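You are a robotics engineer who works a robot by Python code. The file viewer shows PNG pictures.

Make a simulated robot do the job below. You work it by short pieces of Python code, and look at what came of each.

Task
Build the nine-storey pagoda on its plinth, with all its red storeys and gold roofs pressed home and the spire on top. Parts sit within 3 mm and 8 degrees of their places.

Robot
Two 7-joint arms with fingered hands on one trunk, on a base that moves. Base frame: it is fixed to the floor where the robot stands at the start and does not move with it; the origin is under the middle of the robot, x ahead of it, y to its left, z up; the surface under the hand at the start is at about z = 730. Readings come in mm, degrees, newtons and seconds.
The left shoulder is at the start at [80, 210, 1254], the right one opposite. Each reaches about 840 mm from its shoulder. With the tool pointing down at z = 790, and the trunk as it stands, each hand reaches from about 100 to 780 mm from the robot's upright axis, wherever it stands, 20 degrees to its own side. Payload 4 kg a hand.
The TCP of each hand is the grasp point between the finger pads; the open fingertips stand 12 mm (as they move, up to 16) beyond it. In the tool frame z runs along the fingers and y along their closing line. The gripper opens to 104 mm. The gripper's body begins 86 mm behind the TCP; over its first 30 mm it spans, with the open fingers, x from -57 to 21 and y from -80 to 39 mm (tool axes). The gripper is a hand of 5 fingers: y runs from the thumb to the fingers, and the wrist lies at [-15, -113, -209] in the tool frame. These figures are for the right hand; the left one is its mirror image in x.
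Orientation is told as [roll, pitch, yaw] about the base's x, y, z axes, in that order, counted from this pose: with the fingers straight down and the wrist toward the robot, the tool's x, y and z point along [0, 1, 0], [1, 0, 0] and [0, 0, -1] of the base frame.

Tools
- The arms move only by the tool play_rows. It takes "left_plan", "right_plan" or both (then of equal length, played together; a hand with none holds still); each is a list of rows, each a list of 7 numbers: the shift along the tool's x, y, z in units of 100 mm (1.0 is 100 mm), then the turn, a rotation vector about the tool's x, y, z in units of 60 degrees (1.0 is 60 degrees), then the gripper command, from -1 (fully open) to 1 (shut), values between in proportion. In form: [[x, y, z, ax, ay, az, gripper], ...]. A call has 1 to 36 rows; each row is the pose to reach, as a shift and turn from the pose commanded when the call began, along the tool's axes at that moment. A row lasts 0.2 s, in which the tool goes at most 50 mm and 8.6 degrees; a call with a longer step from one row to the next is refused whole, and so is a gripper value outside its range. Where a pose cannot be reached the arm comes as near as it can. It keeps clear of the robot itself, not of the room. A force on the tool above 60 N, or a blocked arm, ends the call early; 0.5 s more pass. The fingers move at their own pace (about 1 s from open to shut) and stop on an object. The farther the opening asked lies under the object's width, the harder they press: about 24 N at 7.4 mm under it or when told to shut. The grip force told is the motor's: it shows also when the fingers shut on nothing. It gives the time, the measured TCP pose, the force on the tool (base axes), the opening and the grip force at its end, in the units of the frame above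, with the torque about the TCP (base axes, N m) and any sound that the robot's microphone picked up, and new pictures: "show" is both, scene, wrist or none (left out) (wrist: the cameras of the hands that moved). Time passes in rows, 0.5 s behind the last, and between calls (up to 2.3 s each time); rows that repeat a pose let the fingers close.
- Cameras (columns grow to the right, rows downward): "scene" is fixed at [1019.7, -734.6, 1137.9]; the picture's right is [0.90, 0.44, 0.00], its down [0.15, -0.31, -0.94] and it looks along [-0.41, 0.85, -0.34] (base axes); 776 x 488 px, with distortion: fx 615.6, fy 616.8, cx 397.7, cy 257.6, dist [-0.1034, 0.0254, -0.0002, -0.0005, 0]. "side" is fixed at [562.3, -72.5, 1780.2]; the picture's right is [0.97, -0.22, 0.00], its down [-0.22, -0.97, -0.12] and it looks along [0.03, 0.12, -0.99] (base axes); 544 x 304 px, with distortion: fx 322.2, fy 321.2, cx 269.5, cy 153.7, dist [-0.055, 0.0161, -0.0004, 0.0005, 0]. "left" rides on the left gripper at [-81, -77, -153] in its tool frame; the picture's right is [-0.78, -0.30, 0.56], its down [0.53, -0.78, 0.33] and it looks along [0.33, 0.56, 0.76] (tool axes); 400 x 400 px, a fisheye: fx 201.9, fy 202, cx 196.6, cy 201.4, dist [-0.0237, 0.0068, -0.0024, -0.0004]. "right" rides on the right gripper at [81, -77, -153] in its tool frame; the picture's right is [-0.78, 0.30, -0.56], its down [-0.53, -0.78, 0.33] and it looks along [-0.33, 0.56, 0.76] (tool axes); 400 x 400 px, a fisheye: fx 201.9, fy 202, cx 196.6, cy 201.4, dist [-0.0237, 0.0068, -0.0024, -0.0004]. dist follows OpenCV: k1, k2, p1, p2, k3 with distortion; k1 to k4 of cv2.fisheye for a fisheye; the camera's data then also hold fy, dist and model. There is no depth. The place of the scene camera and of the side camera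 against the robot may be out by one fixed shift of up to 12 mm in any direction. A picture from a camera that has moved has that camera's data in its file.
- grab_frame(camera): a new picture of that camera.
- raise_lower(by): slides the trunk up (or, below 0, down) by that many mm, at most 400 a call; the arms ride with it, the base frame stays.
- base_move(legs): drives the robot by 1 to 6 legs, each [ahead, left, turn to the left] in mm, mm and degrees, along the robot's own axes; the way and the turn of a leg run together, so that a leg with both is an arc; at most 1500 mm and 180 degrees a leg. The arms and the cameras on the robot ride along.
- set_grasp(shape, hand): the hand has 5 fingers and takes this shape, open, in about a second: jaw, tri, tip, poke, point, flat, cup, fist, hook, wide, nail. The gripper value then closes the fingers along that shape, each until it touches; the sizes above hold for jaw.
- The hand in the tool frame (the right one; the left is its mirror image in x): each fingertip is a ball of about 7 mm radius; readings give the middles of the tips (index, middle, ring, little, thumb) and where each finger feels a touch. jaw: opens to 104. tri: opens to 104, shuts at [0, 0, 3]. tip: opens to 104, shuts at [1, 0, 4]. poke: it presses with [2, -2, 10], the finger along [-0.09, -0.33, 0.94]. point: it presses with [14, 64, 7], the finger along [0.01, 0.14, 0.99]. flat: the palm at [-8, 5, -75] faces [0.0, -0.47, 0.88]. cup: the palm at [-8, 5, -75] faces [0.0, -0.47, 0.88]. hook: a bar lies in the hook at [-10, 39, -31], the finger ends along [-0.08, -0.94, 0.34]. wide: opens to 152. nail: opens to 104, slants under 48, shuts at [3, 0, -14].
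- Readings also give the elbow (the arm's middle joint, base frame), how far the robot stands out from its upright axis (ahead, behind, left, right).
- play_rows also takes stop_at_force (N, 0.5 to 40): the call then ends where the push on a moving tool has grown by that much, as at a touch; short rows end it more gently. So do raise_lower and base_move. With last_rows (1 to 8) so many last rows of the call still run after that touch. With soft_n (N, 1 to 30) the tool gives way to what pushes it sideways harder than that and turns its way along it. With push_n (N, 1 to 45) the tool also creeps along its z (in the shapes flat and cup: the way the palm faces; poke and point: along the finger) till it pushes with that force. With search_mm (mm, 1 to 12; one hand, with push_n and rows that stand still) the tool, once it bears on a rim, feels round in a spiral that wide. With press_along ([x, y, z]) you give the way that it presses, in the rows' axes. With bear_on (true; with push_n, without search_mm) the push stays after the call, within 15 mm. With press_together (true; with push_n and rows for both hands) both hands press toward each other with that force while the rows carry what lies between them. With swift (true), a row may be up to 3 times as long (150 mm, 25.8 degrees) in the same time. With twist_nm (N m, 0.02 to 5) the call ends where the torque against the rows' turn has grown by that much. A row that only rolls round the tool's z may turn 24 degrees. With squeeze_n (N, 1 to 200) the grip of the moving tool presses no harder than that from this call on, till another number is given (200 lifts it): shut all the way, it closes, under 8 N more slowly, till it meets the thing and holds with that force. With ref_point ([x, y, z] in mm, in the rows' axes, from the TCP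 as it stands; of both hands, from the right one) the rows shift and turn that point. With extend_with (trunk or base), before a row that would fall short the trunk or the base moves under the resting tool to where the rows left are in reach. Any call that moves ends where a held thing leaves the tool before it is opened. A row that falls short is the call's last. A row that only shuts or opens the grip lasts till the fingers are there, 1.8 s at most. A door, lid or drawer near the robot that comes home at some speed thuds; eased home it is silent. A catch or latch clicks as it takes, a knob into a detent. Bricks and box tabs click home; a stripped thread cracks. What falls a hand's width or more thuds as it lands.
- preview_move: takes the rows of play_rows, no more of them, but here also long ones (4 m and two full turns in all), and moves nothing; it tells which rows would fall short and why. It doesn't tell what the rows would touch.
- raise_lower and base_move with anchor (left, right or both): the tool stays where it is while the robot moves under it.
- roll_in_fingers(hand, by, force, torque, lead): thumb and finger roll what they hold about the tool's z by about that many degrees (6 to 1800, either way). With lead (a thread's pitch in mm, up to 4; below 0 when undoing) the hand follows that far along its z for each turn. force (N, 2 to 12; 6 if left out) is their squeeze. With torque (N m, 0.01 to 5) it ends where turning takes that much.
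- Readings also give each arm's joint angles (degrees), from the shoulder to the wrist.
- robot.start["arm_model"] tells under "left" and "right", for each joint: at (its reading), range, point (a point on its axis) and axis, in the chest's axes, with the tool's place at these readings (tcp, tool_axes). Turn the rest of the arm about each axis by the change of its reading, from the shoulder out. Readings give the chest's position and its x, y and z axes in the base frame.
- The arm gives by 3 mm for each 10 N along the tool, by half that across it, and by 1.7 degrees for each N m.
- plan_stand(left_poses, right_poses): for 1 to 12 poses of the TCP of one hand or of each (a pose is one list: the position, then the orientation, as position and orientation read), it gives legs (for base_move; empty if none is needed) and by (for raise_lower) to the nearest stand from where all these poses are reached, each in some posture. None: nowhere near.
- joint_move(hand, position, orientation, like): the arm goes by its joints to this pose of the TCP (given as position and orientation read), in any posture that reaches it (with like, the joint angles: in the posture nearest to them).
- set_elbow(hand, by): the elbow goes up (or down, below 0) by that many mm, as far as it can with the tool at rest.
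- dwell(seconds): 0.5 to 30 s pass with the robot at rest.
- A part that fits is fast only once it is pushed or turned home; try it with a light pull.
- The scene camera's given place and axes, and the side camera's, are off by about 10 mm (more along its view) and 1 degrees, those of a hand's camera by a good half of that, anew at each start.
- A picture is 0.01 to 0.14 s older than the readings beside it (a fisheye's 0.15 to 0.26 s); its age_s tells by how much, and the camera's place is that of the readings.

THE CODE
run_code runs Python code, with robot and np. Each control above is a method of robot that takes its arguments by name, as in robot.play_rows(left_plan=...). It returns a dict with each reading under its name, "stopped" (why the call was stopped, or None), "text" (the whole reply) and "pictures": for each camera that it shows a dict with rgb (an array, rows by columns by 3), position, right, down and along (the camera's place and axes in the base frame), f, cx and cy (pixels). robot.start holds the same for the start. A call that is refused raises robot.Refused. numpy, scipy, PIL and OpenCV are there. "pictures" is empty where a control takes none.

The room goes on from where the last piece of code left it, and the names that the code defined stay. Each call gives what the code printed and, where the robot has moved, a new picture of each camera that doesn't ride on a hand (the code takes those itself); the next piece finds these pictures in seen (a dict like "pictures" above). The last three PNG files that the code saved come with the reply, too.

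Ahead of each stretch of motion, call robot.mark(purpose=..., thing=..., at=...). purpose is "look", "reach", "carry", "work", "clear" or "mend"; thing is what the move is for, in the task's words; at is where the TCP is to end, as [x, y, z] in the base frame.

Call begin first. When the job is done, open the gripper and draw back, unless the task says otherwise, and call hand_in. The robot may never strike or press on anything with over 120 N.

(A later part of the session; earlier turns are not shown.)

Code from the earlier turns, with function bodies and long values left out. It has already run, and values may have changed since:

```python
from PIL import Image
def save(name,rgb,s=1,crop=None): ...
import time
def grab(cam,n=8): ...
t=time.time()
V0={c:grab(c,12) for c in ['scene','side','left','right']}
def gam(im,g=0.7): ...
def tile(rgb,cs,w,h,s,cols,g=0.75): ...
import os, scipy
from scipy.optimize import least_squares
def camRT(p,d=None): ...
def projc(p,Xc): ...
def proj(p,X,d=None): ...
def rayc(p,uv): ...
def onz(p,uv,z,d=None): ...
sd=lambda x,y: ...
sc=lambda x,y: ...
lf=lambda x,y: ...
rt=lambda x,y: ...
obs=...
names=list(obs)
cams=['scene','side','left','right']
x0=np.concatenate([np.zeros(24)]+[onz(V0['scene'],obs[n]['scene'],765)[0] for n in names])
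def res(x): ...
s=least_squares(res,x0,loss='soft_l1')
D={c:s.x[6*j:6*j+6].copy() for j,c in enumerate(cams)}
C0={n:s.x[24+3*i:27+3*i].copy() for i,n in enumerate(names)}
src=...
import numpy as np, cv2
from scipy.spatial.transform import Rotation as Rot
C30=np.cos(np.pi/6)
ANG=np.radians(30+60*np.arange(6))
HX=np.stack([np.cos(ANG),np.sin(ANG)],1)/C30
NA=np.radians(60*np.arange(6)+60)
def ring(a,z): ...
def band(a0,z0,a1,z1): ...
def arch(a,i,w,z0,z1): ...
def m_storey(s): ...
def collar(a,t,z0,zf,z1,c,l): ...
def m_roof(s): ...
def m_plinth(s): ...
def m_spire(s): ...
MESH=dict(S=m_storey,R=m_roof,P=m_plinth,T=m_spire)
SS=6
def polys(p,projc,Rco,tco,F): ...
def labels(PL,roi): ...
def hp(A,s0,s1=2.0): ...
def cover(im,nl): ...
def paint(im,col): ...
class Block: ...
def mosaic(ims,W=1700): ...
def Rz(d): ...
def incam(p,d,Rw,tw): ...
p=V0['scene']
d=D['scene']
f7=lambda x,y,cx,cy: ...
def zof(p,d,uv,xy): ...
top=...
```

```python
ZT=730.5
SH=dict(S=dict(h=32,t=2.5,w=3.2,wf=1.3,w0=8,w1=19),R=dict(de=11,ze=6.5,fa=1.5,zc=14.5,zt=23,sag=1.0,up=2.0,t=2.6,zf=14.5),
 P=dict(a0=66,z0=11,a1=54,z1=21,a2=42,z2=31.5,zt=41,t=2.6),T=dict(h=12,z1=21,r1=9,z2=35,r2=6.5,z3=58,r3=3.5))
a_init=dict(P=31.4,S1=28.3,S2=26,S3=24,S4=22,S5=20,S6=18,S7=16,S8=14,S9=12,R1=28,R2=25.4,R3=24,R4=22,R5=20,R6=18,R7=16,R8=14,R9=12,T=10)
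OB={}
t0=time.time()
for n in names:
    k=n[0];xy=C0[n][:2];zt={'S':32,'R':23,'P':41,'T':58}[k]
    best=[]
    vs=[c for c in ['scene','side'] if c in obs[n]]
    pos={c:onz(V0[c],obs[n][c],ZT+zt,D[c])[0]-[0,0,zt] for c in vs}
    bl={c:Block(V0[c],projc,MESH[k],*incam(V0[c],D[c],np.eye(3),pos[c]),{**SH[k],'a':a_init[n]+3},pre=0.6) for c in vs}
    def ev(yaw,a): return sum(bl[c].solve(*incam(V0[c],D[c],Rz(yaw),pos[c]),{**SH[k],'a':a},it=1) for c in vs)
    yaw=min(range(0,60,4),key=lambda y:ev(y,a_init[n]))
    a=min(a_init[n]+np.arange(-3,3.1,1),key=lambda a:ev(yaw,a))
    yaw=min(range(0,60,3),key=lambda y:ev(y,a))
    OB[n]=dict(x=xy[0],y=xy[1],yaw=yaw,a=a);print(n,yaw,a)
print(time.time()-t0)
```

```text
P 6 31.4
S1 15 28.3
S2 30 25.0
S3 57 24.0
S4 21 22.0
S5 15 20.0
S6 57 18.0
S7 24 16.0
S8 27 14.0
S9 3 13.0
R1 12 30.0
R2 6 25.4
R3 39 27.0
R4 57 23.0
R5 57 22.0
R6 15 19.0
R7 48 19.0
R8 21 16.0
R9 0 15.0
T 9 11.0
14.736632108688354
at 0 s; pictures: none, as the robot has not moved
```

```python
src2=r'''
class Rec(dict):
    def __init__(s,d): s.d=d;s.used=set()
    def __getitem__(s,k): s.used.add(k);return s.d[k]
    def get(s,k,v=None): return s[k] if k in s.d else v
def gn(X,items,prior,free,iters=4,extra=None,verbose=True,maxstep=1.5,skeys=None):
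    """items: dicts with p, kind, f(X)->(Rco,tco,shape), mask, pre; prior: name->(mean,sd)"""
    free=[k for k in free];ix={k:i for i,k in enumerate(free)};n=len(free)
    for it in range(iters):
        H=np.zeros((n,n));g=np.zeros(n);tot=0
        for I in items:
            rec=Rec(X);R0,t0,s0=I['f'](rec);used=[k for k in rec.used if k in ix]
            if not used: continue
            cols=[];keys=list(s0)
            for k in used:
                v=X[k];X[k]=v+1e-3;R1,t1,s1=I['f'](X);X[k]=v
                cols.append(np.concatenate([R0.T@(t1-t0),np.degrees(Rot.from_matrix(R0.T@R1).as_rotvec()),[s1[q]-s0[q] for q in keys]])/1e-3)
            M=np.array(cols).T;act=np.abs(M).max(1)>1e-6
            ks=[q for j,q in enumerate(keys) if act[6+j]];M=M[[0,1,2,3,4,5]+[6+j for j in range(len(keys)) if act[6+j]]]
            if I.get('quad') is None or not I.get('frozen'):
                b=Block(I['p'],projc,I.get('mesh') or MESH[I['kind']],R0,t0,s0,mask=I.get('mask'),pre=I.get('pre',0),psf=I.get('psf',.55))
                if not b.ok: continue
                I['b']=b;h,gg=b.quad(R0,t0,s0,ks,dofs=[j for j in range(6) if act[j] or I.get('keepq')]);tot+=b.cost
                I['quad']=(h,gg,R0,t0,dict(s0),ks)
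            else:
                h,gg,Rq,tq,sq,kq=I['quad']
                dl=np.concatenate([Rq.T@(t0-tq),np.degrees(Rot.from_matrix(Rq.T@R0).as_rotvec()),[s0[q]-sq[q] for q in kq]])
                gg=gg-h@dl;M=np.array(cols).T[[0,1,2,3,4,5]+[6+keys.index(q) for q in kq]]
            wv=I.get('w',1.);ii=[ix[k] for k in used];H[np.ix_(ii,ii)]+=wv*M.T@h@M;g[ii]+=wv*M.T@gg
        for k,(m,sd_) in prior.items():
            if k in ix: H[ix[k],ix[k]]+=1/sd_**2;g[ix[k]]+=(m-X[k])/sd_**2
        if extra:
            rec=Rec(X);r0=extra(rec);J=np.zeros((len(r0),n))
            for k in rec.used:
                if k in ix: v=X[k];X[k]=v+1e-3;J[:,ix[k]]=(extra(X)-r0)/1e-3;X[k]=v
            H+=J.T@J;g-=J.T@r0
        Hd=H+np.eye(n)*1e-3;dx=np.linalg.solve(Hd,g)
        for k in free: X[k]+=float(dx[ix[k]])
        if verbose: j=int(np.abs(dx).argmax());print('it',it,'cost %.0f'%tot,'max step',free[j],'%.2f'%dx[j])
    sd_=np.sqrt(np.diag(np.linalg.inv(Hd)))
    return dict(zip(free,sd_))
'''
open('gn.py','w').write(src2);exec(src2)
X={'zt':ZT};PR={'zt':(730,4)}
for c in cams:
    sdv=[10,10,14,.7,.7,.7] if c in('scene','side') else [3.5,3.5,4.5,.4,.4,.4]
    for j in range(6): X[f'{c}.{j}']=float(D[c][j]);PR[f'{c}.{j}']=(0,sdv[j])
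for k in SH:
    for q,v in SH[k].items(): X[f'{k}:{q}']=float(v);PR[f'{k}:{q}']=(v,3 if k!='P' else 5)
for n in names:
    for q,v in OB[n].items(): X[f'{n}.{q}']=float(v);PR[f'{n}.{q}']=(v,20)
    if n[0]=='S':
        for q in('h','w','w0','w1'): X[f'{n}.{q}']=0.;PR[f'{n}.{q}']=(0,2)
def shape_of(X,n):
    k=n[0];s={q:X[f'{k}:{q}'] for q in SH[k]};s['a']=X[f'{n}.a']
    for q in SH[k]:
        if len(n)>1 and X.get(f'{n}.{q}') is not None: s[q]=s[q]+X[f'{n}.{q}']
    return s
def dcam(X,c): return [X[f'{c}.{j}'] for j in range(6)]
def tpose(X,n): return Rz(X[f'{n}.yaw']),np.array([X[f'{n}.x'],X[f'{n}.y'],X['zt']])
def item(p,c,n,**kw):
    return dict(p=p,c=c,n=n,kind=n[0],f=lambda X:(*incam(p,dcam(X,c),*tpose(X,n)),shape_of(X,n)),**kw)
IT0=[item(V0[c],c,n) for n in names for c in obs[n] if not (n=='S8' and c=='right') and not(n=='S3' and c=='side') and not(n=='S5x')]
def setpre(items,v):
    for I in items: I['pre']=v
t0=time.time();setpre(IT0,0.8)
fr=[k for k in X if k[-2:] in('.x','.y','.a') or k.endswith('yaw') or k.split('.')[0] in cams or k=='zt' or k[:2] in('P:','T:') or k in('S:h','R:de','R:zt','R:ze')]
sdv=gn(X,IT0,PR,fr,iters=4);print(time.time()-t0)
```

```text
it 0 cost 40347 max step S8.yaw 1.99
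it 1 cost 36815 max step side.0 -2.31
it 2 cost 35096 max step side.0 -1.97
it 3 cost 34382 max step T.yaw 1.19
33.518123388290405
at 0 s; pictures: none, as the robot has not moved
```

```python
t0=time.time();setpre(IT0,0.4);sdv=gn(X,IT0,PR,list(X),iters=3)
setpre(IT0,0.);sdv=gn(X,IT0,PR,list(X),iters=3);print(time.time()-t0)
def report(ns=None):
    for n in ns or names: print(n,' '.join('%s %.2f(%.2f)'%(k.split('.')[1],X[k],sdv.get(k,0)) for k in X if k.startswith(n+'.')))
    for t in 'SRPT': print(t,' '.join('%s %.2f'%(k[2:],X[k]) for k in X if k.startswith(t+':')))
    print('zt',X['zt'],sdv.get('zt'))
    for c in cams: print(c,np.array(dcam(X,c)),np.array([sdv.get(f'{c}.{j}',0) for j in range(6)]))
report()
Image.fromarray(mosaic([I['b'].show() for I in IT0 if I['c']=='scene'],1900)).save('a.png')
Image.fromarray(mosaic([I['b'].show() for I in IT0 if I['c']!='scene'],1900)).save('b.png')
```

```text
it 0 cost 45471 max step side.1 -1.19
it 1 cost 43936 max step R:ze -0.99
it 2 cost 43116 max step R:ze -0.72
it 0 cost 39967 max step side.1 -0.57
it 1 cost 39585 max step side.1 -0.50
it 2 cost 39418 max step R:ze -0.41
69.84480738639832
P x 619.71(2.09) y -22.01(2.06) yaw 4.60(0.25) a 31.81(0.11)
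S1 x 808.36(2.24) y -212.86(2.28) yaw 14.77(0.32) a 28.87(0.09) h 1.48(0.67) w -0.46(0.67) w0 -0.18(0.71) w1 0.98(0.72)
S2 x 996.55(2.19) y 185.40(2.65) yaw 29.11(0.32) a 26.99(0.09) h 0.74(0.68) w 1.21(0.66) w0 -0.12(0.74) w1 0.76(0.71)
S3 x 379.92(2.17) y -144.75(2.11) yaw 57.40(0.38) a 24.97(0.11) h 0.64(0.69) w 0.91(0.67) w0 -0.11(0.77) w1 0.59(0.72)
S4 x 549.30(2.57) y 415.56(2.08) yaw 19.87(0.73) a 23.10(0.23) h -0.56(0.73) w 0.27(0.69) w0 0.21(0.86) w1 0.52(0.80)
S5 x 447.86(2.11) y -62.10(2.06) yaw 17.52(0.44) a 21.04(0.11) h 0.64(0.70) w 0.29(0.67) w0 0.07(0.76) w1 -0.14(0.73)
S6 x 984.59(2.10) y -42.71(2.62) yaw 58.10(0.52) a 19.19(0.09) h -0.15(0.68) w -0.17(0.66) w0 -0.23(0.72) w1 -0.77(0.70)
S7 x 490.83(2.17) y -150.51(2.05) yaw 25.14(0.59) a 17.00(0.11) h -0.61(0.69) w -0.78(0.67) w0 -0.04(0.76) w1 -0.60(0.74)
S8 x 433.46(2.12) y 79.35(2.09) yaw 29.58(0.97) a 15.11(0.17) h -0.97(0.72) w -0.79(0.70) w0 0.47(0.91) w1 -0.99(0.79)
S9 x 497.25(2.43) y 343.48(2.08) yaw 4.72(1.54) a 12.91(0.23) h -2.24(0.79) w -0.45(0.91) w0 0.36(1.42) w1 -0.65(1.42)
R1 x 498.00(2.23) y 221.79(2.04) yaw 12.13(0.35) a 29.49(0.13)
R2 x 859.86(2.10) y -56.32(2.36) yaw 5.37(0.30) a 25.50(0.10)
R3 x 707.84(2.31) y 277.53(2.15) yaw 39.26(0.39) a 27.58(0.17)
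R4 x 614.03(2.21) y -191.24(2.06) yaw 56.31(0.30) a 23.51(0.10)
R5 x 911.18(2.11) y 85.21(2.46) yaw 56.63(0.37) a 21.53(0.12)
R6 x 799.96(2.13) y 117.76(2.26) yaw 16.90(0.46) a 19.36(0.15)
R7 x 1019.51(2.34) y 292.16(2.71) yaw 46.24(0.62) a 17.72(0.17)
R8 x 851.75(2.34) y 294.15(2.36) yaw 18.42(0.67) a 15.57(0.17)
R9 x 652.23(2.15) y 142.16(2.09) yaw 1.24(0.71) a 13.70(0.16)
T x 686.11(2.25) y -220.11(2.13) yaw 12.54(1.45) a 10.58(0.16)
S h 29.67 t 3.41 w 3.25 wf 1.44 w0 8.96 w1 18.36
R de 11.97 ze 0.81 fa 5.32 zc 12.39 zt 21.54 sag 1.13 up 3.37 t 2.42 zf 12.78
P a0 67.96 z0 13.48 a1 55.44 z1 23.32 a2 43.46 z2 32.03 zt 41.67 t 2.49
T h 11.67 z1 19.77 r1 8.35 z2 35.76 r2 5.50 z3 57.07 r3 1.73
zt 731.9587794800585 2.2189862490814356
scene [ 3.25 -7.76 -1.58 -0.47 -0.18 -0.5 ] [3.8  2.26 2.09 0.02 0.2  0.07]
side [  4.32 -13.12  -6.28  -0.03   0.34  -0.29] [2.6  2.63 2.25 0.09 0.09 0.21]
left [ 0.88  1.11 -1.75 -0.07  0.67  0.3 ] [2.17 2.08 2.36 0.13 0.09 0.16]
right [-0.24  1.31  5.22  0.02 -0.19  0.15] [2.12 2.04 2.3  0.12 0.1  0.16]
at 0 s; pictures: a.png, b.png
```

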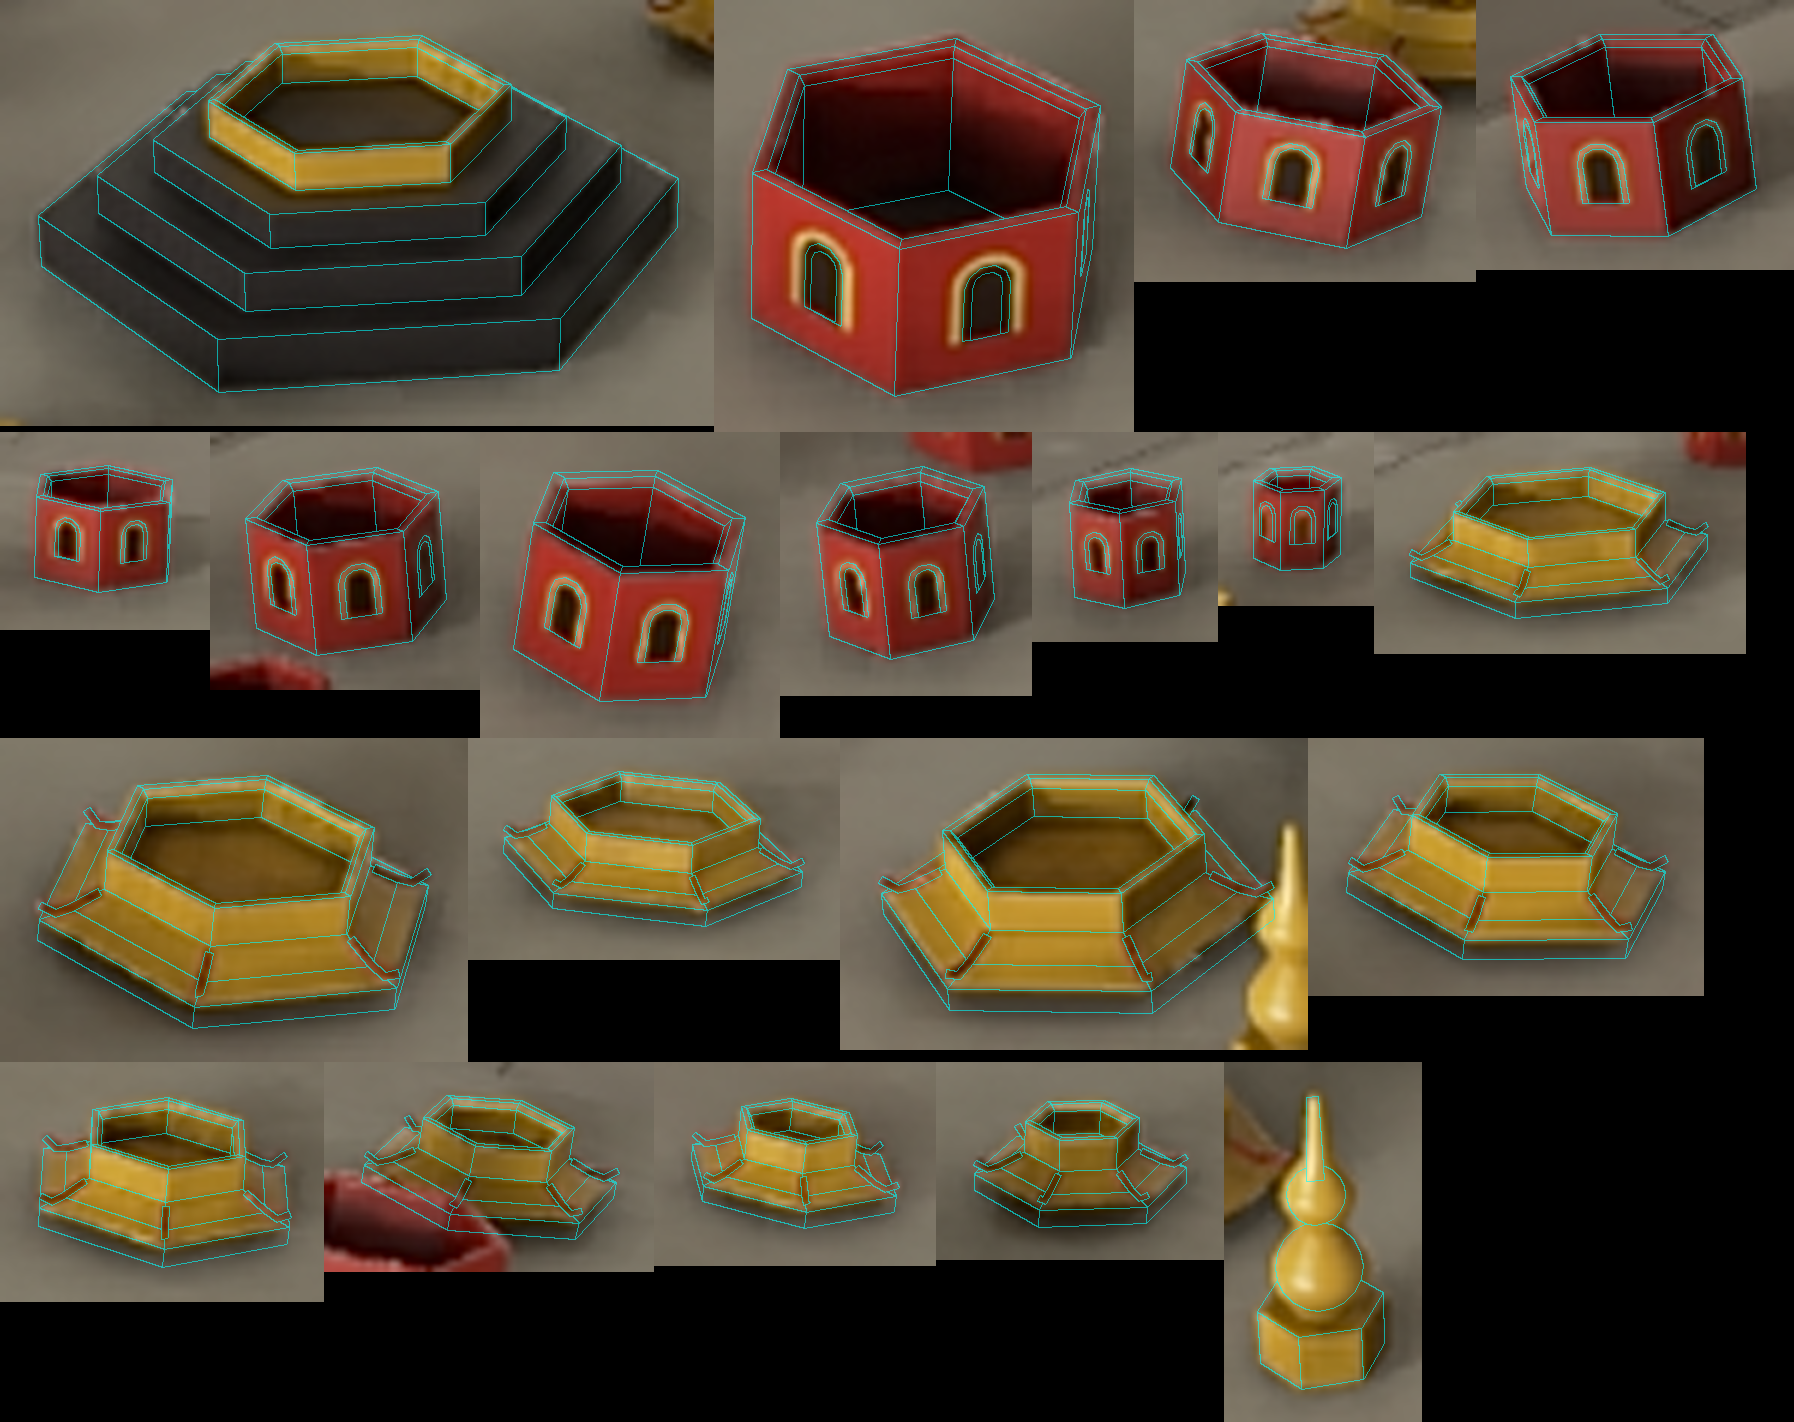

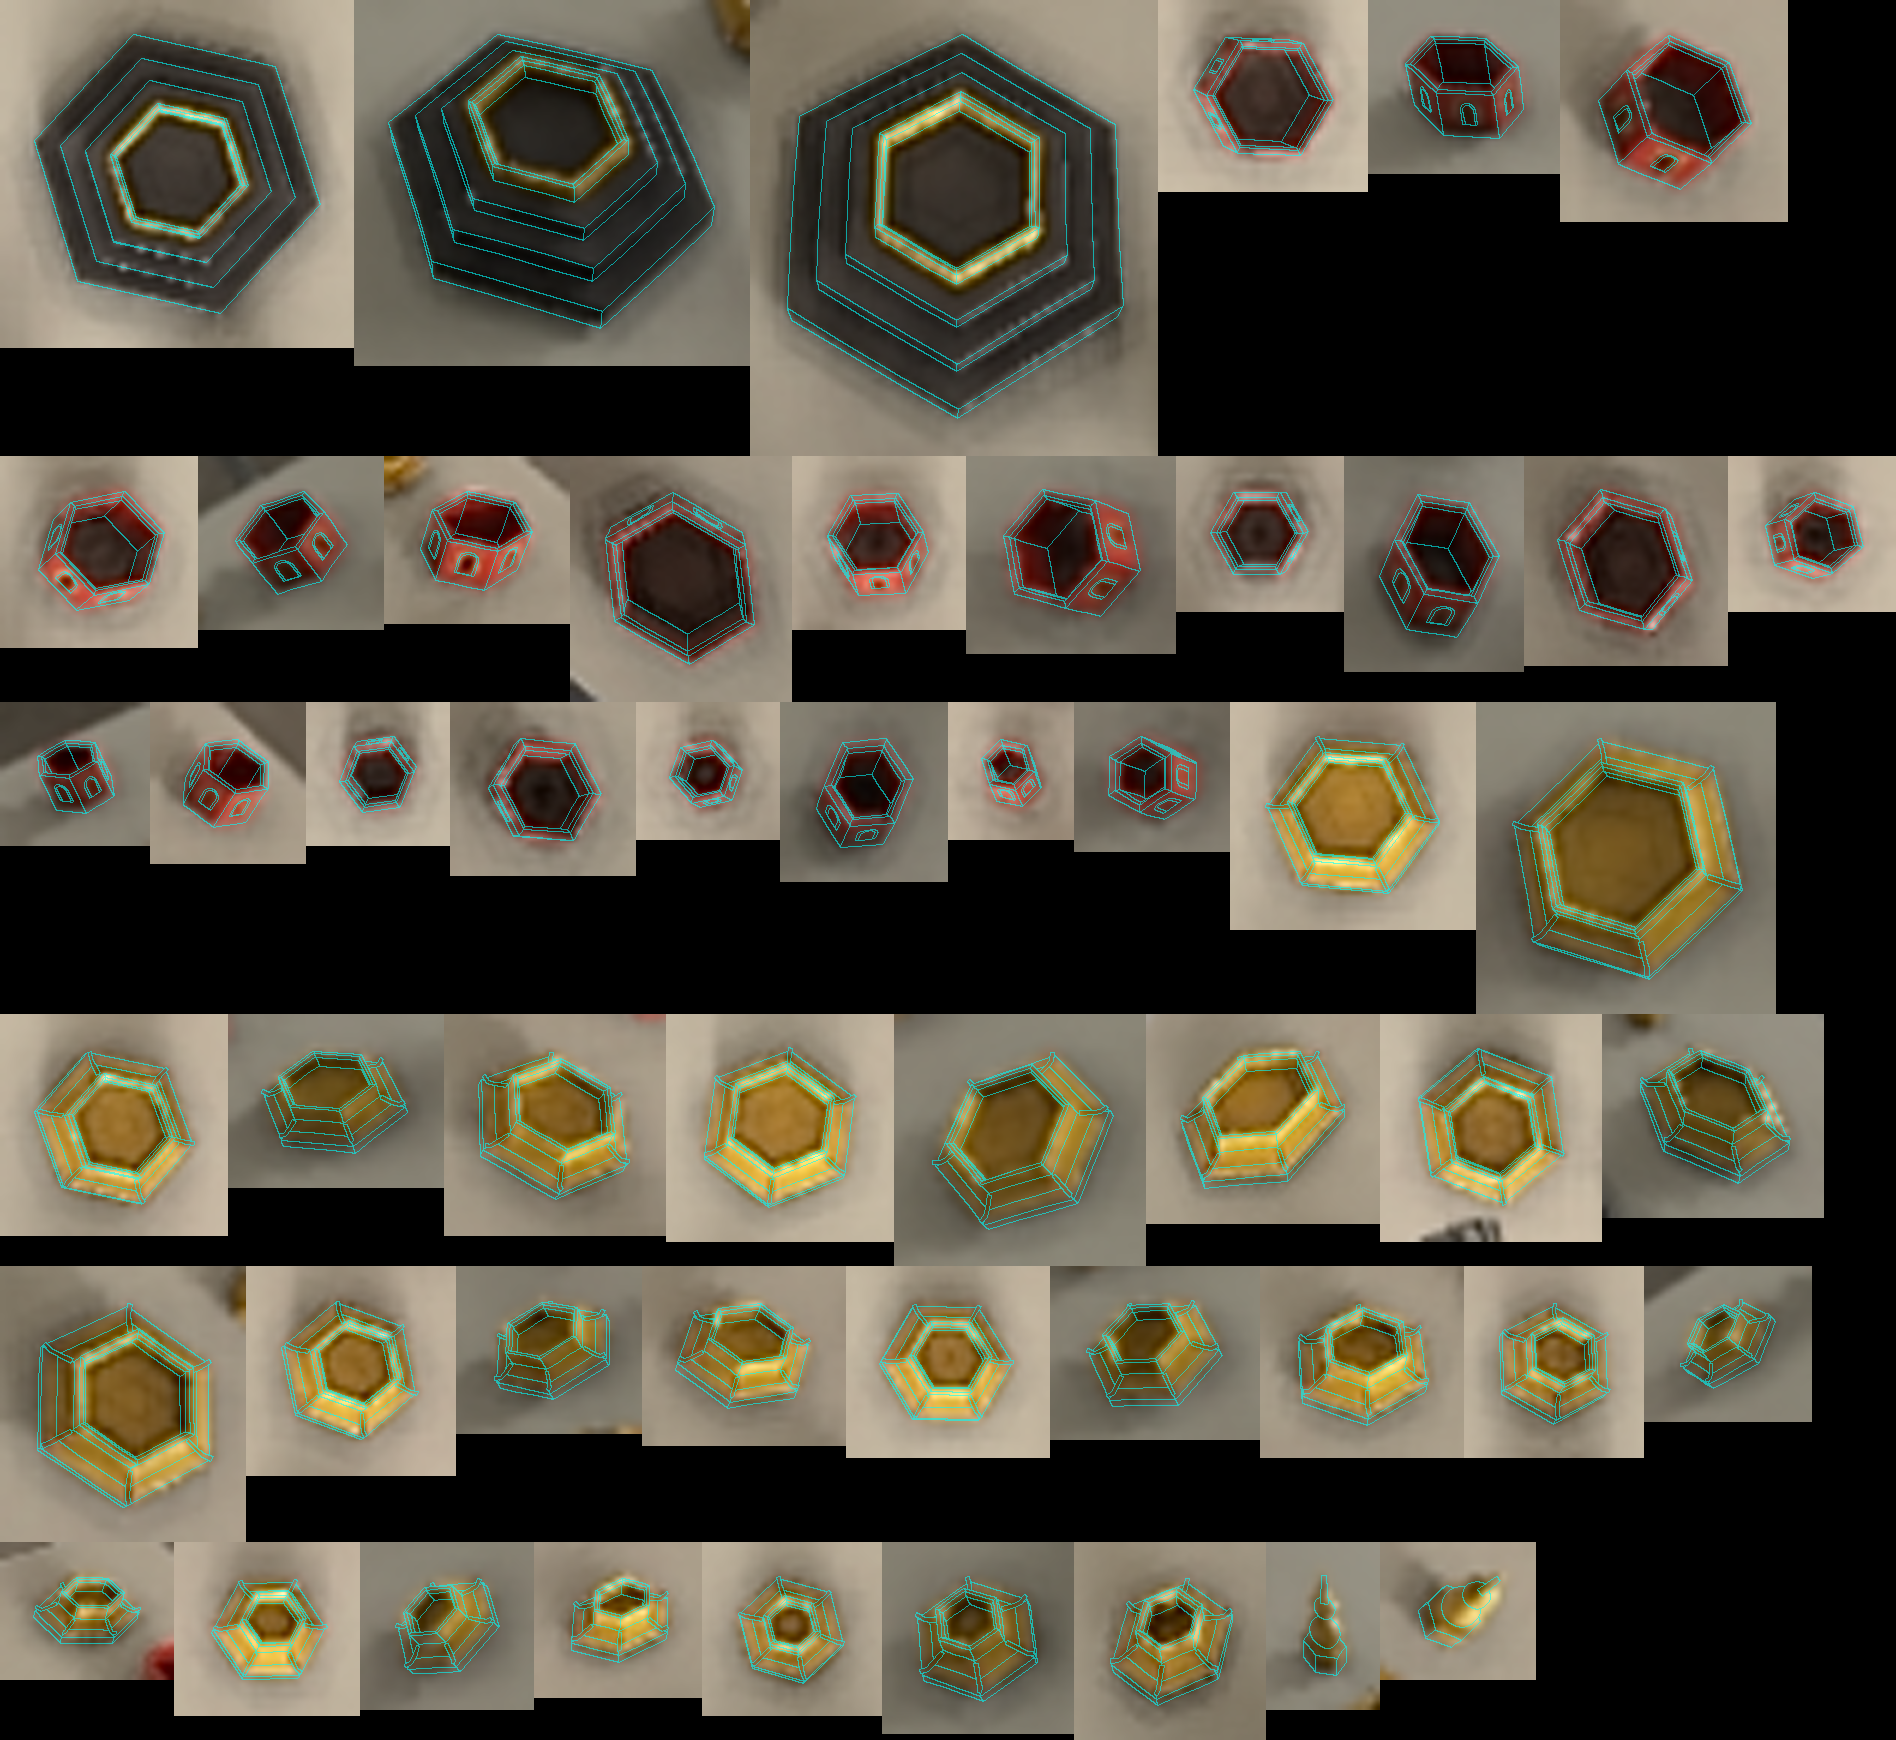

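```python
# swap names R2 <-> R3
for q in('x','y','yaw','a'):
    X['R2.'+q],X['R3.'+q]=X['R3.'+q],X['R2.'+q];PR['R2.'+q],PR['R3.'+q]=PR['R3.'+q],PR['R2.'+q]
obs['R2'],obs['R3']=obs['R3'],obs['R2']
IT0=[item(V0[c],c,n) for n in names for c in obs[n] if not (n=='S8' and c=='right') and not(n=='S3' and c=='side')]
Image.fromarray(cv2.resize(gam(V0['left']['rgb'],.6)[150:400,130:400],None,fx=5,fy=5,interpolation=cv2.INTER_CUBIC)).save('a.png')
Image.fromarray(cv2.resize(gam(V0['scene']['rgb'],.6),None,fx=2,fy=2,interpolation=cv2.INTER_CUBIC)).save('b.png')
Image.fromarray(cv2.resize(gam(V0['side']['rgb'],.6),None,fx=3,fy=3,interpolation=cv2.INTER_CUBIC)).save('c.png')
print(onz(V0['side'],[sd(52,45),sd(1050,43),sd(1118,1140),sd(32,1000)],732,dcam(X,'side')))
print(onz(V0['right'],[rt(1207,795),rt(989,101)],732,dcam(X,'right')))
print(onz(V0['left'],[lf(530,551)],0,dcam(X,'left')),onz(V0['left'],[lf(530,551)],400,dcam(X,'left')))
```

```text
[[ 457.33  510.06  732.  ]
 [1140.55  361.66  732.  ]
 [ 982.46 -371.26  732.  ]
 [ 318.35 -127.04  732.  ]]
[[ 223.5  -564.51  732.  ]
 [1134.81  353.72  732.  ]]
[[494.13 483.84   0.  ]] [[449.08 392.38 400.  ]]
at 0 s; pictures: a.png, b.png, c.png
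```

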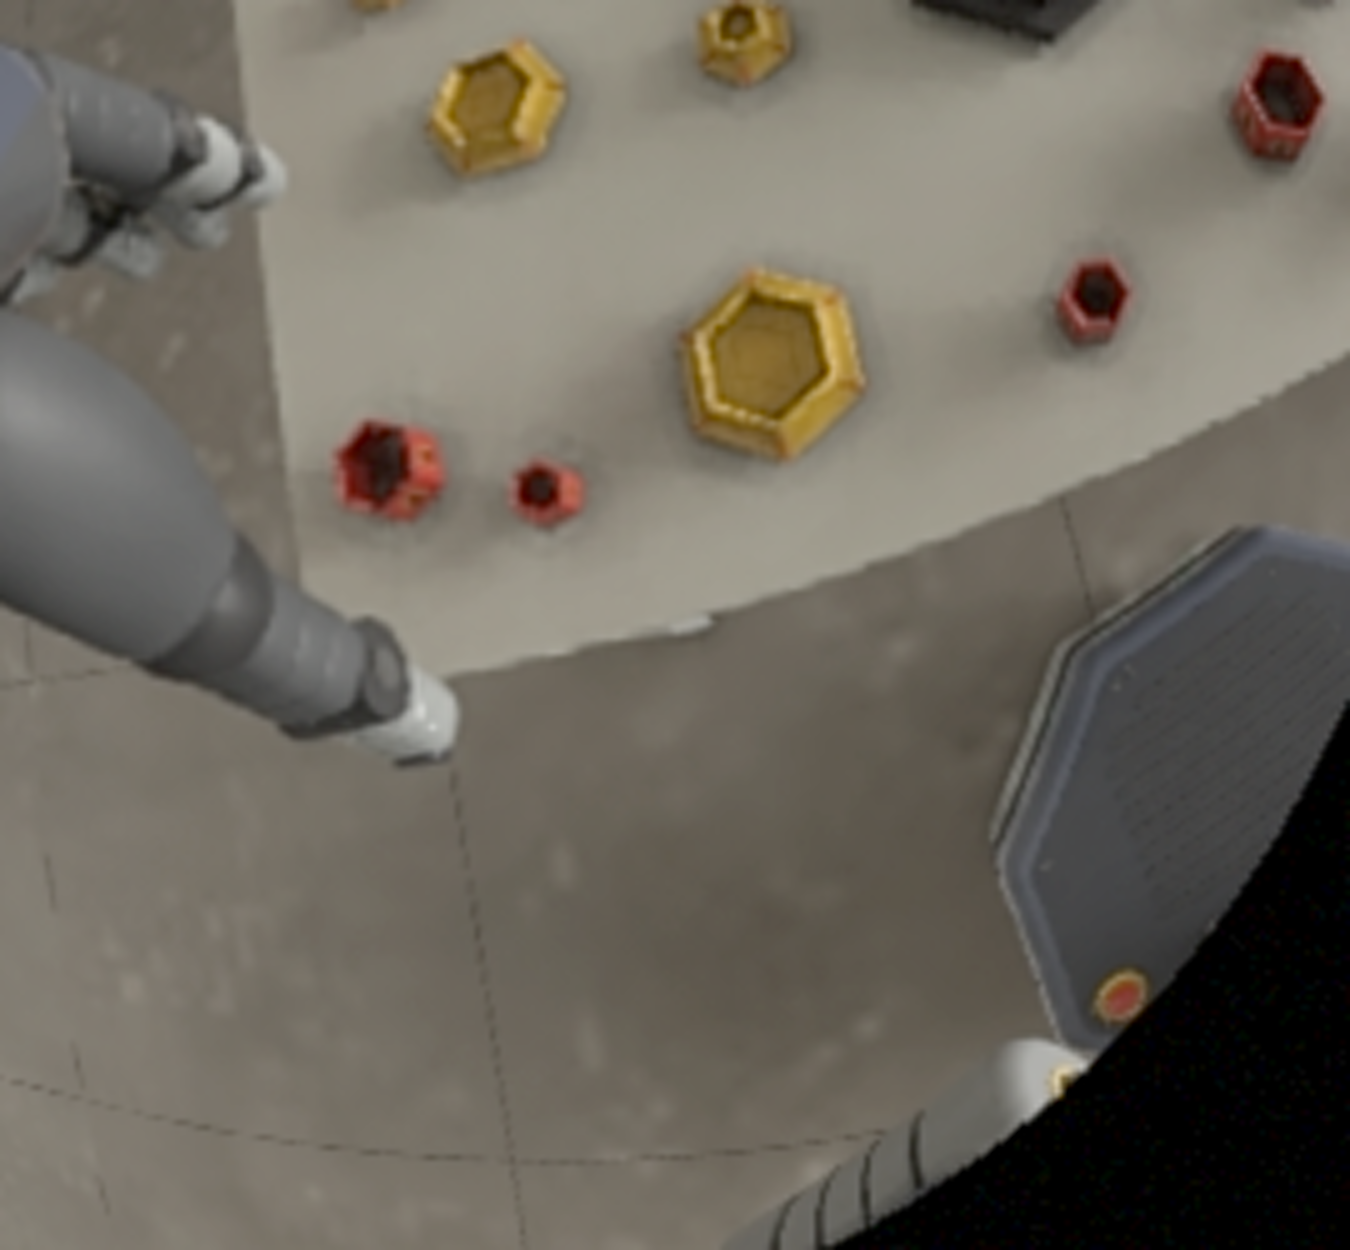

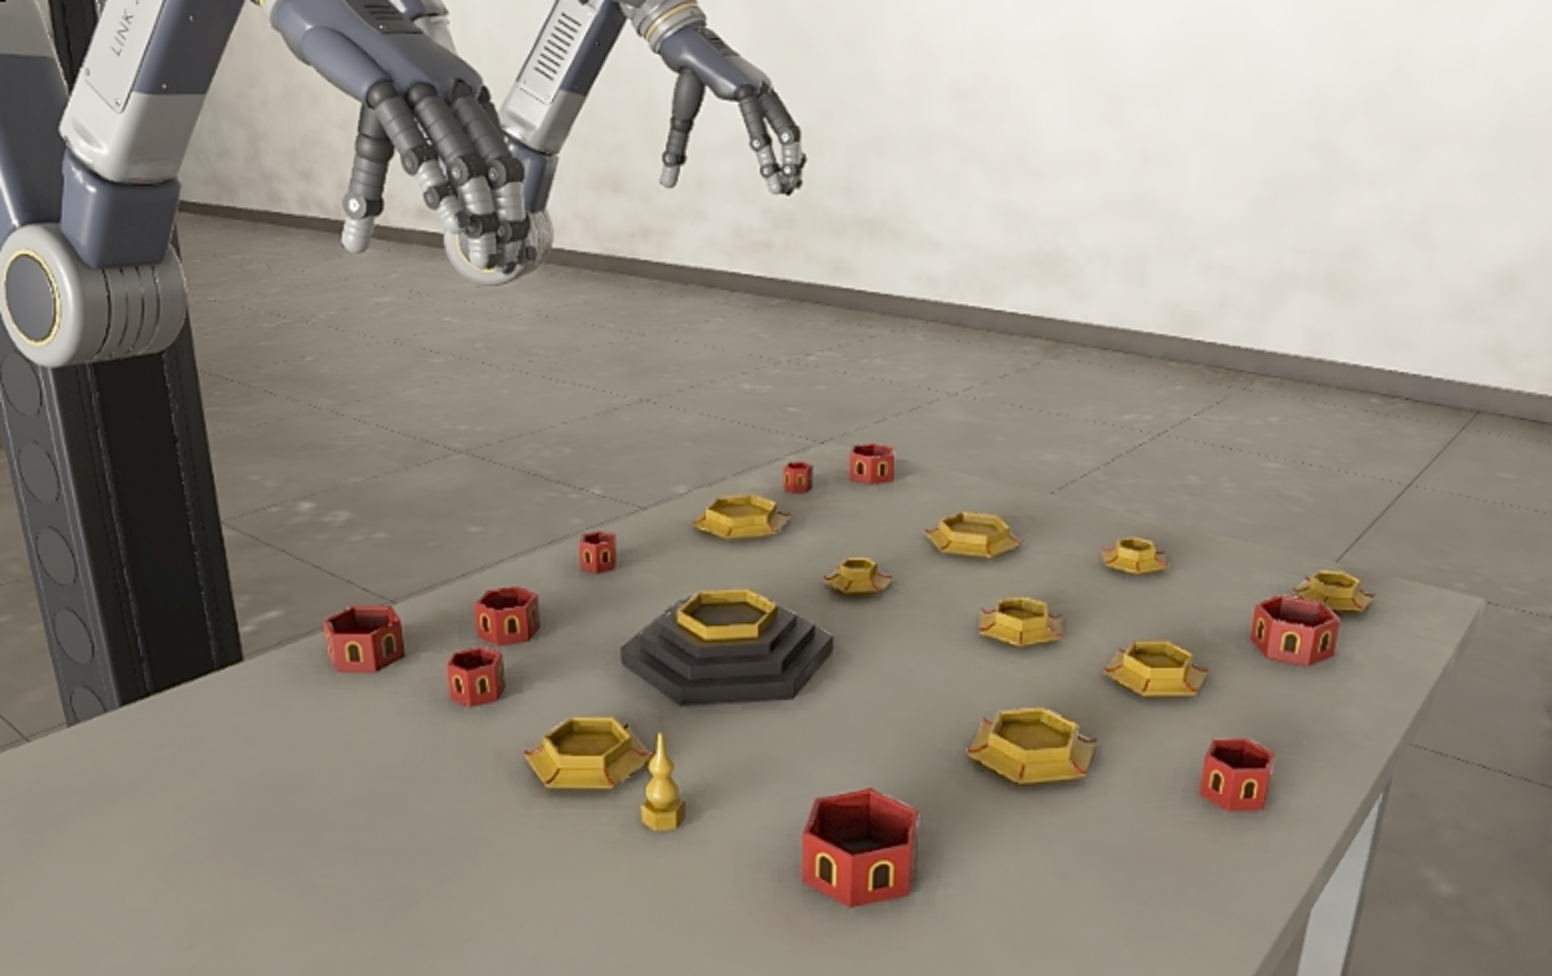

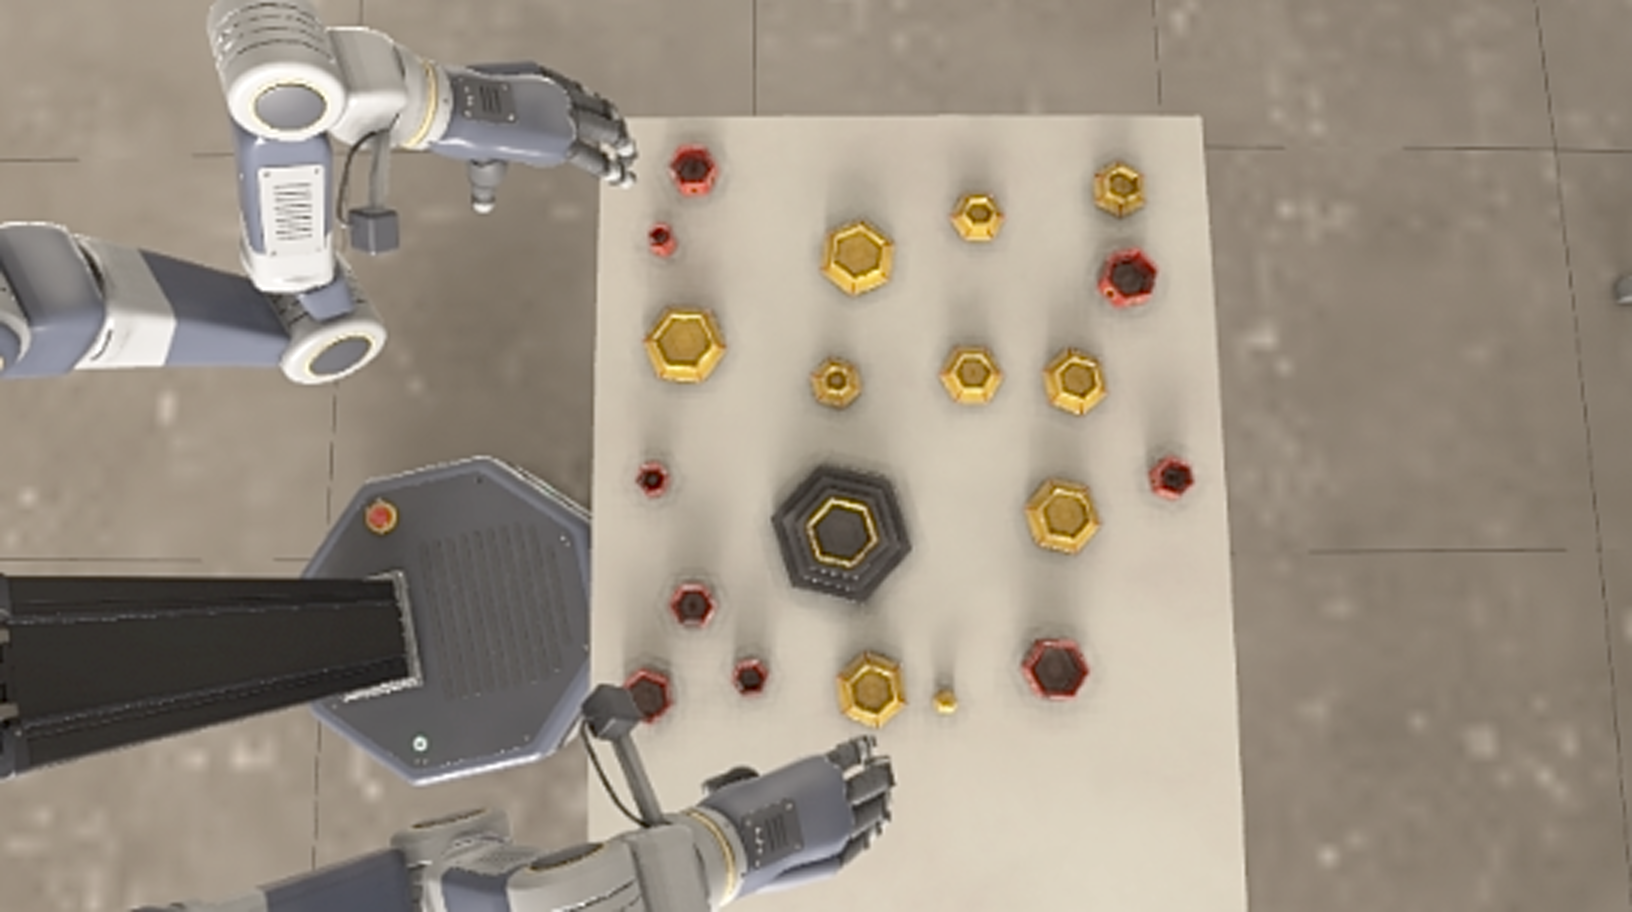

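```python
AM=robot.start['arm_model']
R0T=np.array([[0,1,0],[1,0,0],[0,0,-1]],float).T
def ori2R(o): return Rot.from_euler('xyz',o,degrees=True).as_matrix()@R0T
def R2ori(Rm): return Rot.from_matrix(Rm@R0T.T).as_euler('xyz',degrees=True)
def rod(a,t):
    K=np.array([[0,-a[2],a[1]],[a[2],0,-a[0]],[-a[1],a[0],0]]);return np.eye(3)+np.sin(t)*K+(1-np.cos(t))*K@K
ARM={h:dict(at=np.array(m['at']),rg=np.array(m['range']),pt=np.array(m['point']),ax=np.array(m['axis'])/np.linalg.norm(m['axis'],axis=1)[:,None],tcp=np.array(m['tcp']),R=Rot.from_matrix(np.array(m['tool_axes']).T).as_matrix()) for h,m in AM.items()}
def fk(h,q):
    m=ARM[h];Rm=np.eye(3);t=np.zeros(3);pts=[];axs=[]
    for i in range(7):
        pts.append(Rm@m['pt'][i]+t);axs.append(Rm@m['ax'][i])
        Q=rod(m['ax'][i],np.radians(q[i]-m['at'][i]));t=t+Rm@(m['pt'][i]-Q@m['pt'][i]);Rm=Rm@Q
    return Rm@m['tcp']+t,Rm@m['R'],np.array(pts),np.array(axs)
def ik(h,pos,Rg,q0,it=60,pref=None):
    m=ARM[h];q=np.array(q0,float);mid=m['rg'].mean(1);half=(m['rg'][:,1]-m['rg'][:,0])/2
    for k in range(it):
        p,Rm,pts,axs=fk(h,q);e=np.concatenate([pos-p,200*Rot.from_matrix(Rg@Rm.T).as_rotvec()])
        J=np.vstack([np.cross(axs,p-pts).T,200*axs.T]);Ji=J.T@np.linalg.inv(J@J.T+25*np.eye(6))
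        x=(q-mid)/half;gr=-0.15*x**5
        dq=Ji@e+((np.eye(7)-np.linalg.pinv(J)@J)@gr if k<it-8 else 0)
        dq*=min(1,0.3/np.abs(dq).max());q=np.clip(q+np.degrees(dq),m['rg'][:,0],m['rg'][:,1])
    p,Rm,pts,axs=fk(h,q)
    return q,np.linalg.norm(np.concatenate([pos-p,200*Rot.from_matrix(Rg@Rm.T).as_rotvec()])),pts
order=[k+str(i) for i in range(1,10) for k in 'SR']+['T']
HAND=dict(zip(order,'right left left left right right left right right left left left right left left left left left right'.split()))
def evalstand(bx,by,hd,cz,verbose=True):
    Rb=Rz(hd);o=np.array([bx,by,cz]);out=[]
    for i,n in enumerate(order):
        h=HAND[n];pos=Rb.T@(np.array([X[n+'.x'],X[n+'.y'],754])-o);best=[]
        for k in range(-3,3):
            yw=X[n+'.yaw']+60*k-hd
            if abs(yw)>100: continue
            q,e,pts=ik(h,pos,ori2R([0,0,yw]),ARM[h]['at'],40)
            mg=np.minimum(q-ARM[h]['rg'][:,0],ARM[h]['rg'][:,1]-q).min()
            if e<1: best.append('%d(m%d,el%d)'%(yw,mg,q[3]))
        yw=(X['P.yaw']-(60 if h=='left' else 0))-hd
        pos2=Rb.T@(np.array([X['P.x'],X['P.y'],800+37.3*(i//2)+(18 if n[0]=='R' else 0)+15])-o)
        q,e,pts=ik(h,pos2,ori2R([0,0,yw]),ARM[h]['at'],60);mg=np.minimum(q-ARM[h]['rg'][:,0],ARM[h]['rg'][:,1]-q).min()
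        print(n,h,pos[:2].round(),best,'| place e%.0f m%d'%(e,mg),q.round())
def uv2xy(u,v): return (Rz(-12.26)@[u,v,0])[:2]
print(uv2xy(260,140));evalstand(*uv2xy(260,140),-18,1254)
```

```text
[283.8  81.6]
S1 right [ 590. -118.] ['-27(m52,el54)', '32(m52,el54)'] | place e0 m41 [-12.  -8. -27. 106. -14. -63.  17.]
R1 left [160. 200.] ['-89(m24,el107)', '-29(m13,el113)', '30(m0,el113)', '90(m19,el107)'] | place e0 m37 [ -8.  -8. -22. 110.   2. -65.  -9.]
S2 left [646. 319.] ['-12(m30,el32)', '47(m31,el33)'] | place e0 m34 [ -8.  -7. -22. 113.   2. -70.  -8.]
R2 left [343. 317.] ['-62(m16,el81)', '-2(m46,el100)', '57(m45,el101)'] | place e0 m31 [ -9.  -5. -22. 115.   2. -73.  -7.]
S3 right [ 161. -186.] ['-44(m13,el111)', '15(m4,el114)', '75(m26,el109)'] | place e0 m30 [-14.  -2. -27. 116. -12. -79.  17.]
R3 right [590.  47.] ['-36(m7,el9)', '23(m40,el42)'] | place e0 m28 [-15.   1. -27. 118. -11. -84.  17.]
S4 left [149. 400.] ['-22(m19,el93)', '37(m27,el107)', '97(m30,el110)'] | place e0 m25 [-11.   2. -22. 122.   3. -87.  -3.]
R4 right [ 398. -157.] ['-45(m37,el91)', '14(m48,el98)', '74(m29,el82)'] | place e0 m21 [-18.   7. -25. 122. -10. -93.  18.]
S5 right [200. -86.] ['-84(m8,el92)', '-24(m26,el105)', '35(m18,el113)', '95(m32,el106)'] | place e0 m17 [-20.  10. -24. 123.  -9. -98.  18.]
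R5 left [596. 197.] ['-45(m41,el43)', '14(m58,el60)', '74(m28,el30)'] | place e0 m14 [ -10.   13.  -24.  126.    6. -100.    2.]
S6 left [705.  98.] [] | place e0 m10 [  -8.   18.  -27.  127.    9. -105.    4.]
R6 left [480. 194.] ['-85(m27,el56)', '-25(m57,el82)', '34(m50,el82)', '94(m17,el56)'] | place e0 m6 [  -4.   23.  -32.  127.   12. -109.    8.]
S7 right [ 269. -157.] ['-76(m18,el97)', '-16(m26,el110)', '43(m34,el108)'] | place e9 m0 [ -27.   26.  -17.  126.   -6. -115.   17.]
R7 left [635. 428.] ['4(m23,el25)', '64(m15,el17)'] | place e0 m7 [  17.   47.  -58.  127.   36. -108.   34.]
S8 left [143.  44.] ['-72(m20,el112)', '-12(m0,el108)', '47(m22,el94)'] | place e0 m19 [ 26.  71. -71. 127.  54. -95.  51.]
R8 left [474. 378.] ['-83(m23,el29)', '-23(m44,el67)', '36(m62,el80)', '96(m30,el61)'] | place e0 m20 [ 28.  83. -73. 126.  63. -88.  56.]
S9 left [122. 315.] ['-97(m3,el96)', '-37(m29,el101)', '22(m11,el110)', '82(m10,el114)'] | place e0 m21 [ 29.  90. -72. 125.  70. -85.  58.]
R9 left [332. 171.] ['-40(m44,el102)', '19(m38,el105)', '79(m14,el90)'] | place e0 m22 [ 29.  94. -69. 124.  74. -85.  58.]
T right [ 476. -163.] ['-89(m17,el57)', '-29(m50,el83)', '30(m56,el82)', '90(m28,el55)'] | place e0 m20 [ 21. 103. -70. 121.  76. -93.  77.]
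at 0 s; pictures: none, as the robot has not moved
```

```python
def rowto(p0,R0,p,Rm,g):
    return list(R0.T@(np.asarray(p,float)-p0)/100)+list(np.degrees(Rot.from_matrix(R0.T@Rm).as_rotvec())/60)+[float(g)]
st=robot.start
def prev_rel(h,pos,yaw,bx,by,hd,cz):
    pr=Rz(hd).T@(np.array(pos,float)-[bx,by,cz-1254]);p0=np.array(st[h+'_position']);R0=ori2R(st[h+'_orientation'])
    r=robot.preview_move(**{h+'_plan':[rowto(p0,R0,pr,ori2R([0,0,yaw-hd]),-1)]})
    return pr.round(),round(yaw-hd),r['text']
b=(295,80,-22,1230)
for n,yw in[('S6',-1.9),('S6',-61.9),('R7',-13.8),('S2',-30.9),('S8',-90.4),('S8',-30.4),('R1',-47.9),('S9',-55.3),('S3',-2.6),('S3',57.4),('S5',17.5),('R3',5.4),('S1',14.8)]:
    print(n,*prev_rel(HAND[n],[X[n+'.x'],X[n+'.y'],754],yw,*b))
print(*prev_rel('left',[620,-22,1070],-55.4,*b))
print(*prev_rel('right',[620,-22,1060],4.6,*b))
```

```text
S6 [685. 145. 778.] 20 every row is in reach
left fingertips at the last pose, as now bent (base frame): [[741.0, 159.0, 775.0], [736.0, 175.0, 774.0], [731.0, 191.0, 778.0], [723.0, 204.0, 797.0], [629.0, 124.0, 776.0]]
S6 [685. 145. 778.] -40 every row is in reach
left fingertips at the last pose, as now bent (base frame): [[725.0, 103.0, 775.0], [737.0, 115.0, 774.0], [748.0, 127.0, 778.0], [756.0, 141.0, 797.0], [639.0, 182.0, 776.0]]
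R7 [592. 468. 778.] 8 every row is in reach
left fingertips at the last pose, as now bent (base frame): [[649.0, 470.0, 775.0], [648.0, 487.0, 774.0], [647.0, 504.0, 778.0], [641.0, 519.0, 797.0], [533.0, 460.0, 776.0]]
S2 [611. 361. 778.] -9 every row is in reach
left fingertips at the last pose, as now bent (base frame): [[666.0, 345.0, 775.0], [670.0, 362.0, 774.0], [673.0, 379.0, 778.0], [673.0, 394.0, 797.0], [552.0, 369.0, 776.0]]
S8 [129.  51. 778.] -68 every row is in reach
left fingertips at the last pose, as now bent (base frame): [[143.0, -5.0, 774.0], [160.0, 0.0, 773.0], [176.0, 6.0, 778.0], [189.0, 14.0, 797.0], [106.0, 106.0, 775.0]]
S8 [129.  51. 778.] -8 every row is in reach
left fingertips at the last pose, as now bent (base frame): [[184.0, 37.0, 775.0], [188.0, 53.0, 774.0], [191.0, 70.0, 778.0], [190.0, 85.0, 797.0], [69.0, 60.0, 775.0]]
R1 [135. 208. 778.] -26 every row is in reach
left fingertips at the last pose, as now bent (base frame): [[184.0, 177.0, 775.0], [192.0, 191.0, 774.0], [200.0, 206.0, 778.0], [204.0, 221.0, 797.0], [81.0, 233.0, 775.0]]
S9 [ 89. 320. 778.] -33 every row is in reach
left fingertips at the last pose, as now bent (base frame): [[133.0, 283.0, 774.0], [143.0, 297.0, 773.0], [153.0, 310.0, 777.0], [159.0, 325.0, 796.0], [38.0, 352.0, 775.0]]
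S3 [ 163. -177.  778.] 19 every row is in reach
right fingertips at the last pose, as now bent (base frame): [[215.0, -152.0, 776.0], [221.0, -168.0, 775.0], [227.0, -184.0, 779.0], [230.0, -198.0, 798.0], [106.0, -196.0, 777.0]]
S3 [ 163. -177.  778.] 79 every row is in reach
right fingertips at the last pose, as now bent (base frame): [[167.0, -119.0, 776.0], [184.0, -121.0, 775.0], [200.0, -124.0, 779.0], [215.0, -129.0, 798.0], [151.0, -235.0, 777.0]]
S5 [195. -74. 778.] 40 every row is in reach
right fingertips at the last pose, as now bent (base frame): [[235.0, -33.0, 776.0], [247.0, -46.0, 775.0], [257.0, -59.0, 779.0], [265.0, -72.0, 798.0], [148.0, -112.0, 777.0]]
R3 [575.  85. 778.] 27 every row is in reach
right fingertips at the last pose, as now bent (base frame): [[622.0, 117.0, 776.0], [631.0, 102.0, 775.0], [639.0, 87.0, 779.0], [644.0, 73.0, 798.0], [521.0, 58.0, 777.0]]
S1 [586. -79. 778.] 37 every row is in reach
right fingertips at the last pose, as now bent (base frame): [[628.0, -40.0, 776.0], [639.0, -53.0, 775.0], [649.0, -66.0, 779.0], [656.0, -80.0, 798.0], [537.0, -115.0, 777.0]]
[ 340.   27. 1094.] -33 every row is in reach
left fingertips at the last pose, as now bent (base frame): [[383.0, -10.0, 1091.0], [393.0, 4.0, 1090.0], [403.0, 17.0, 1094.0], [409.0, 32.0, 1113.0], [289.0, 60.0, 1092.0]]
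[ 340.   27. 1084.] 27 every row is in reach
right fingertips at the last pose, as now bent (base frame): [[388.0, 58.0, 1082.0], [396.0, 43.0, 1081.0], [404.0, 28.0, 1085.0], [409.0, 14.0, 1104.0], [286.0, 0.0, 1083.0]]
at 0 s; pictures: scene, side
```

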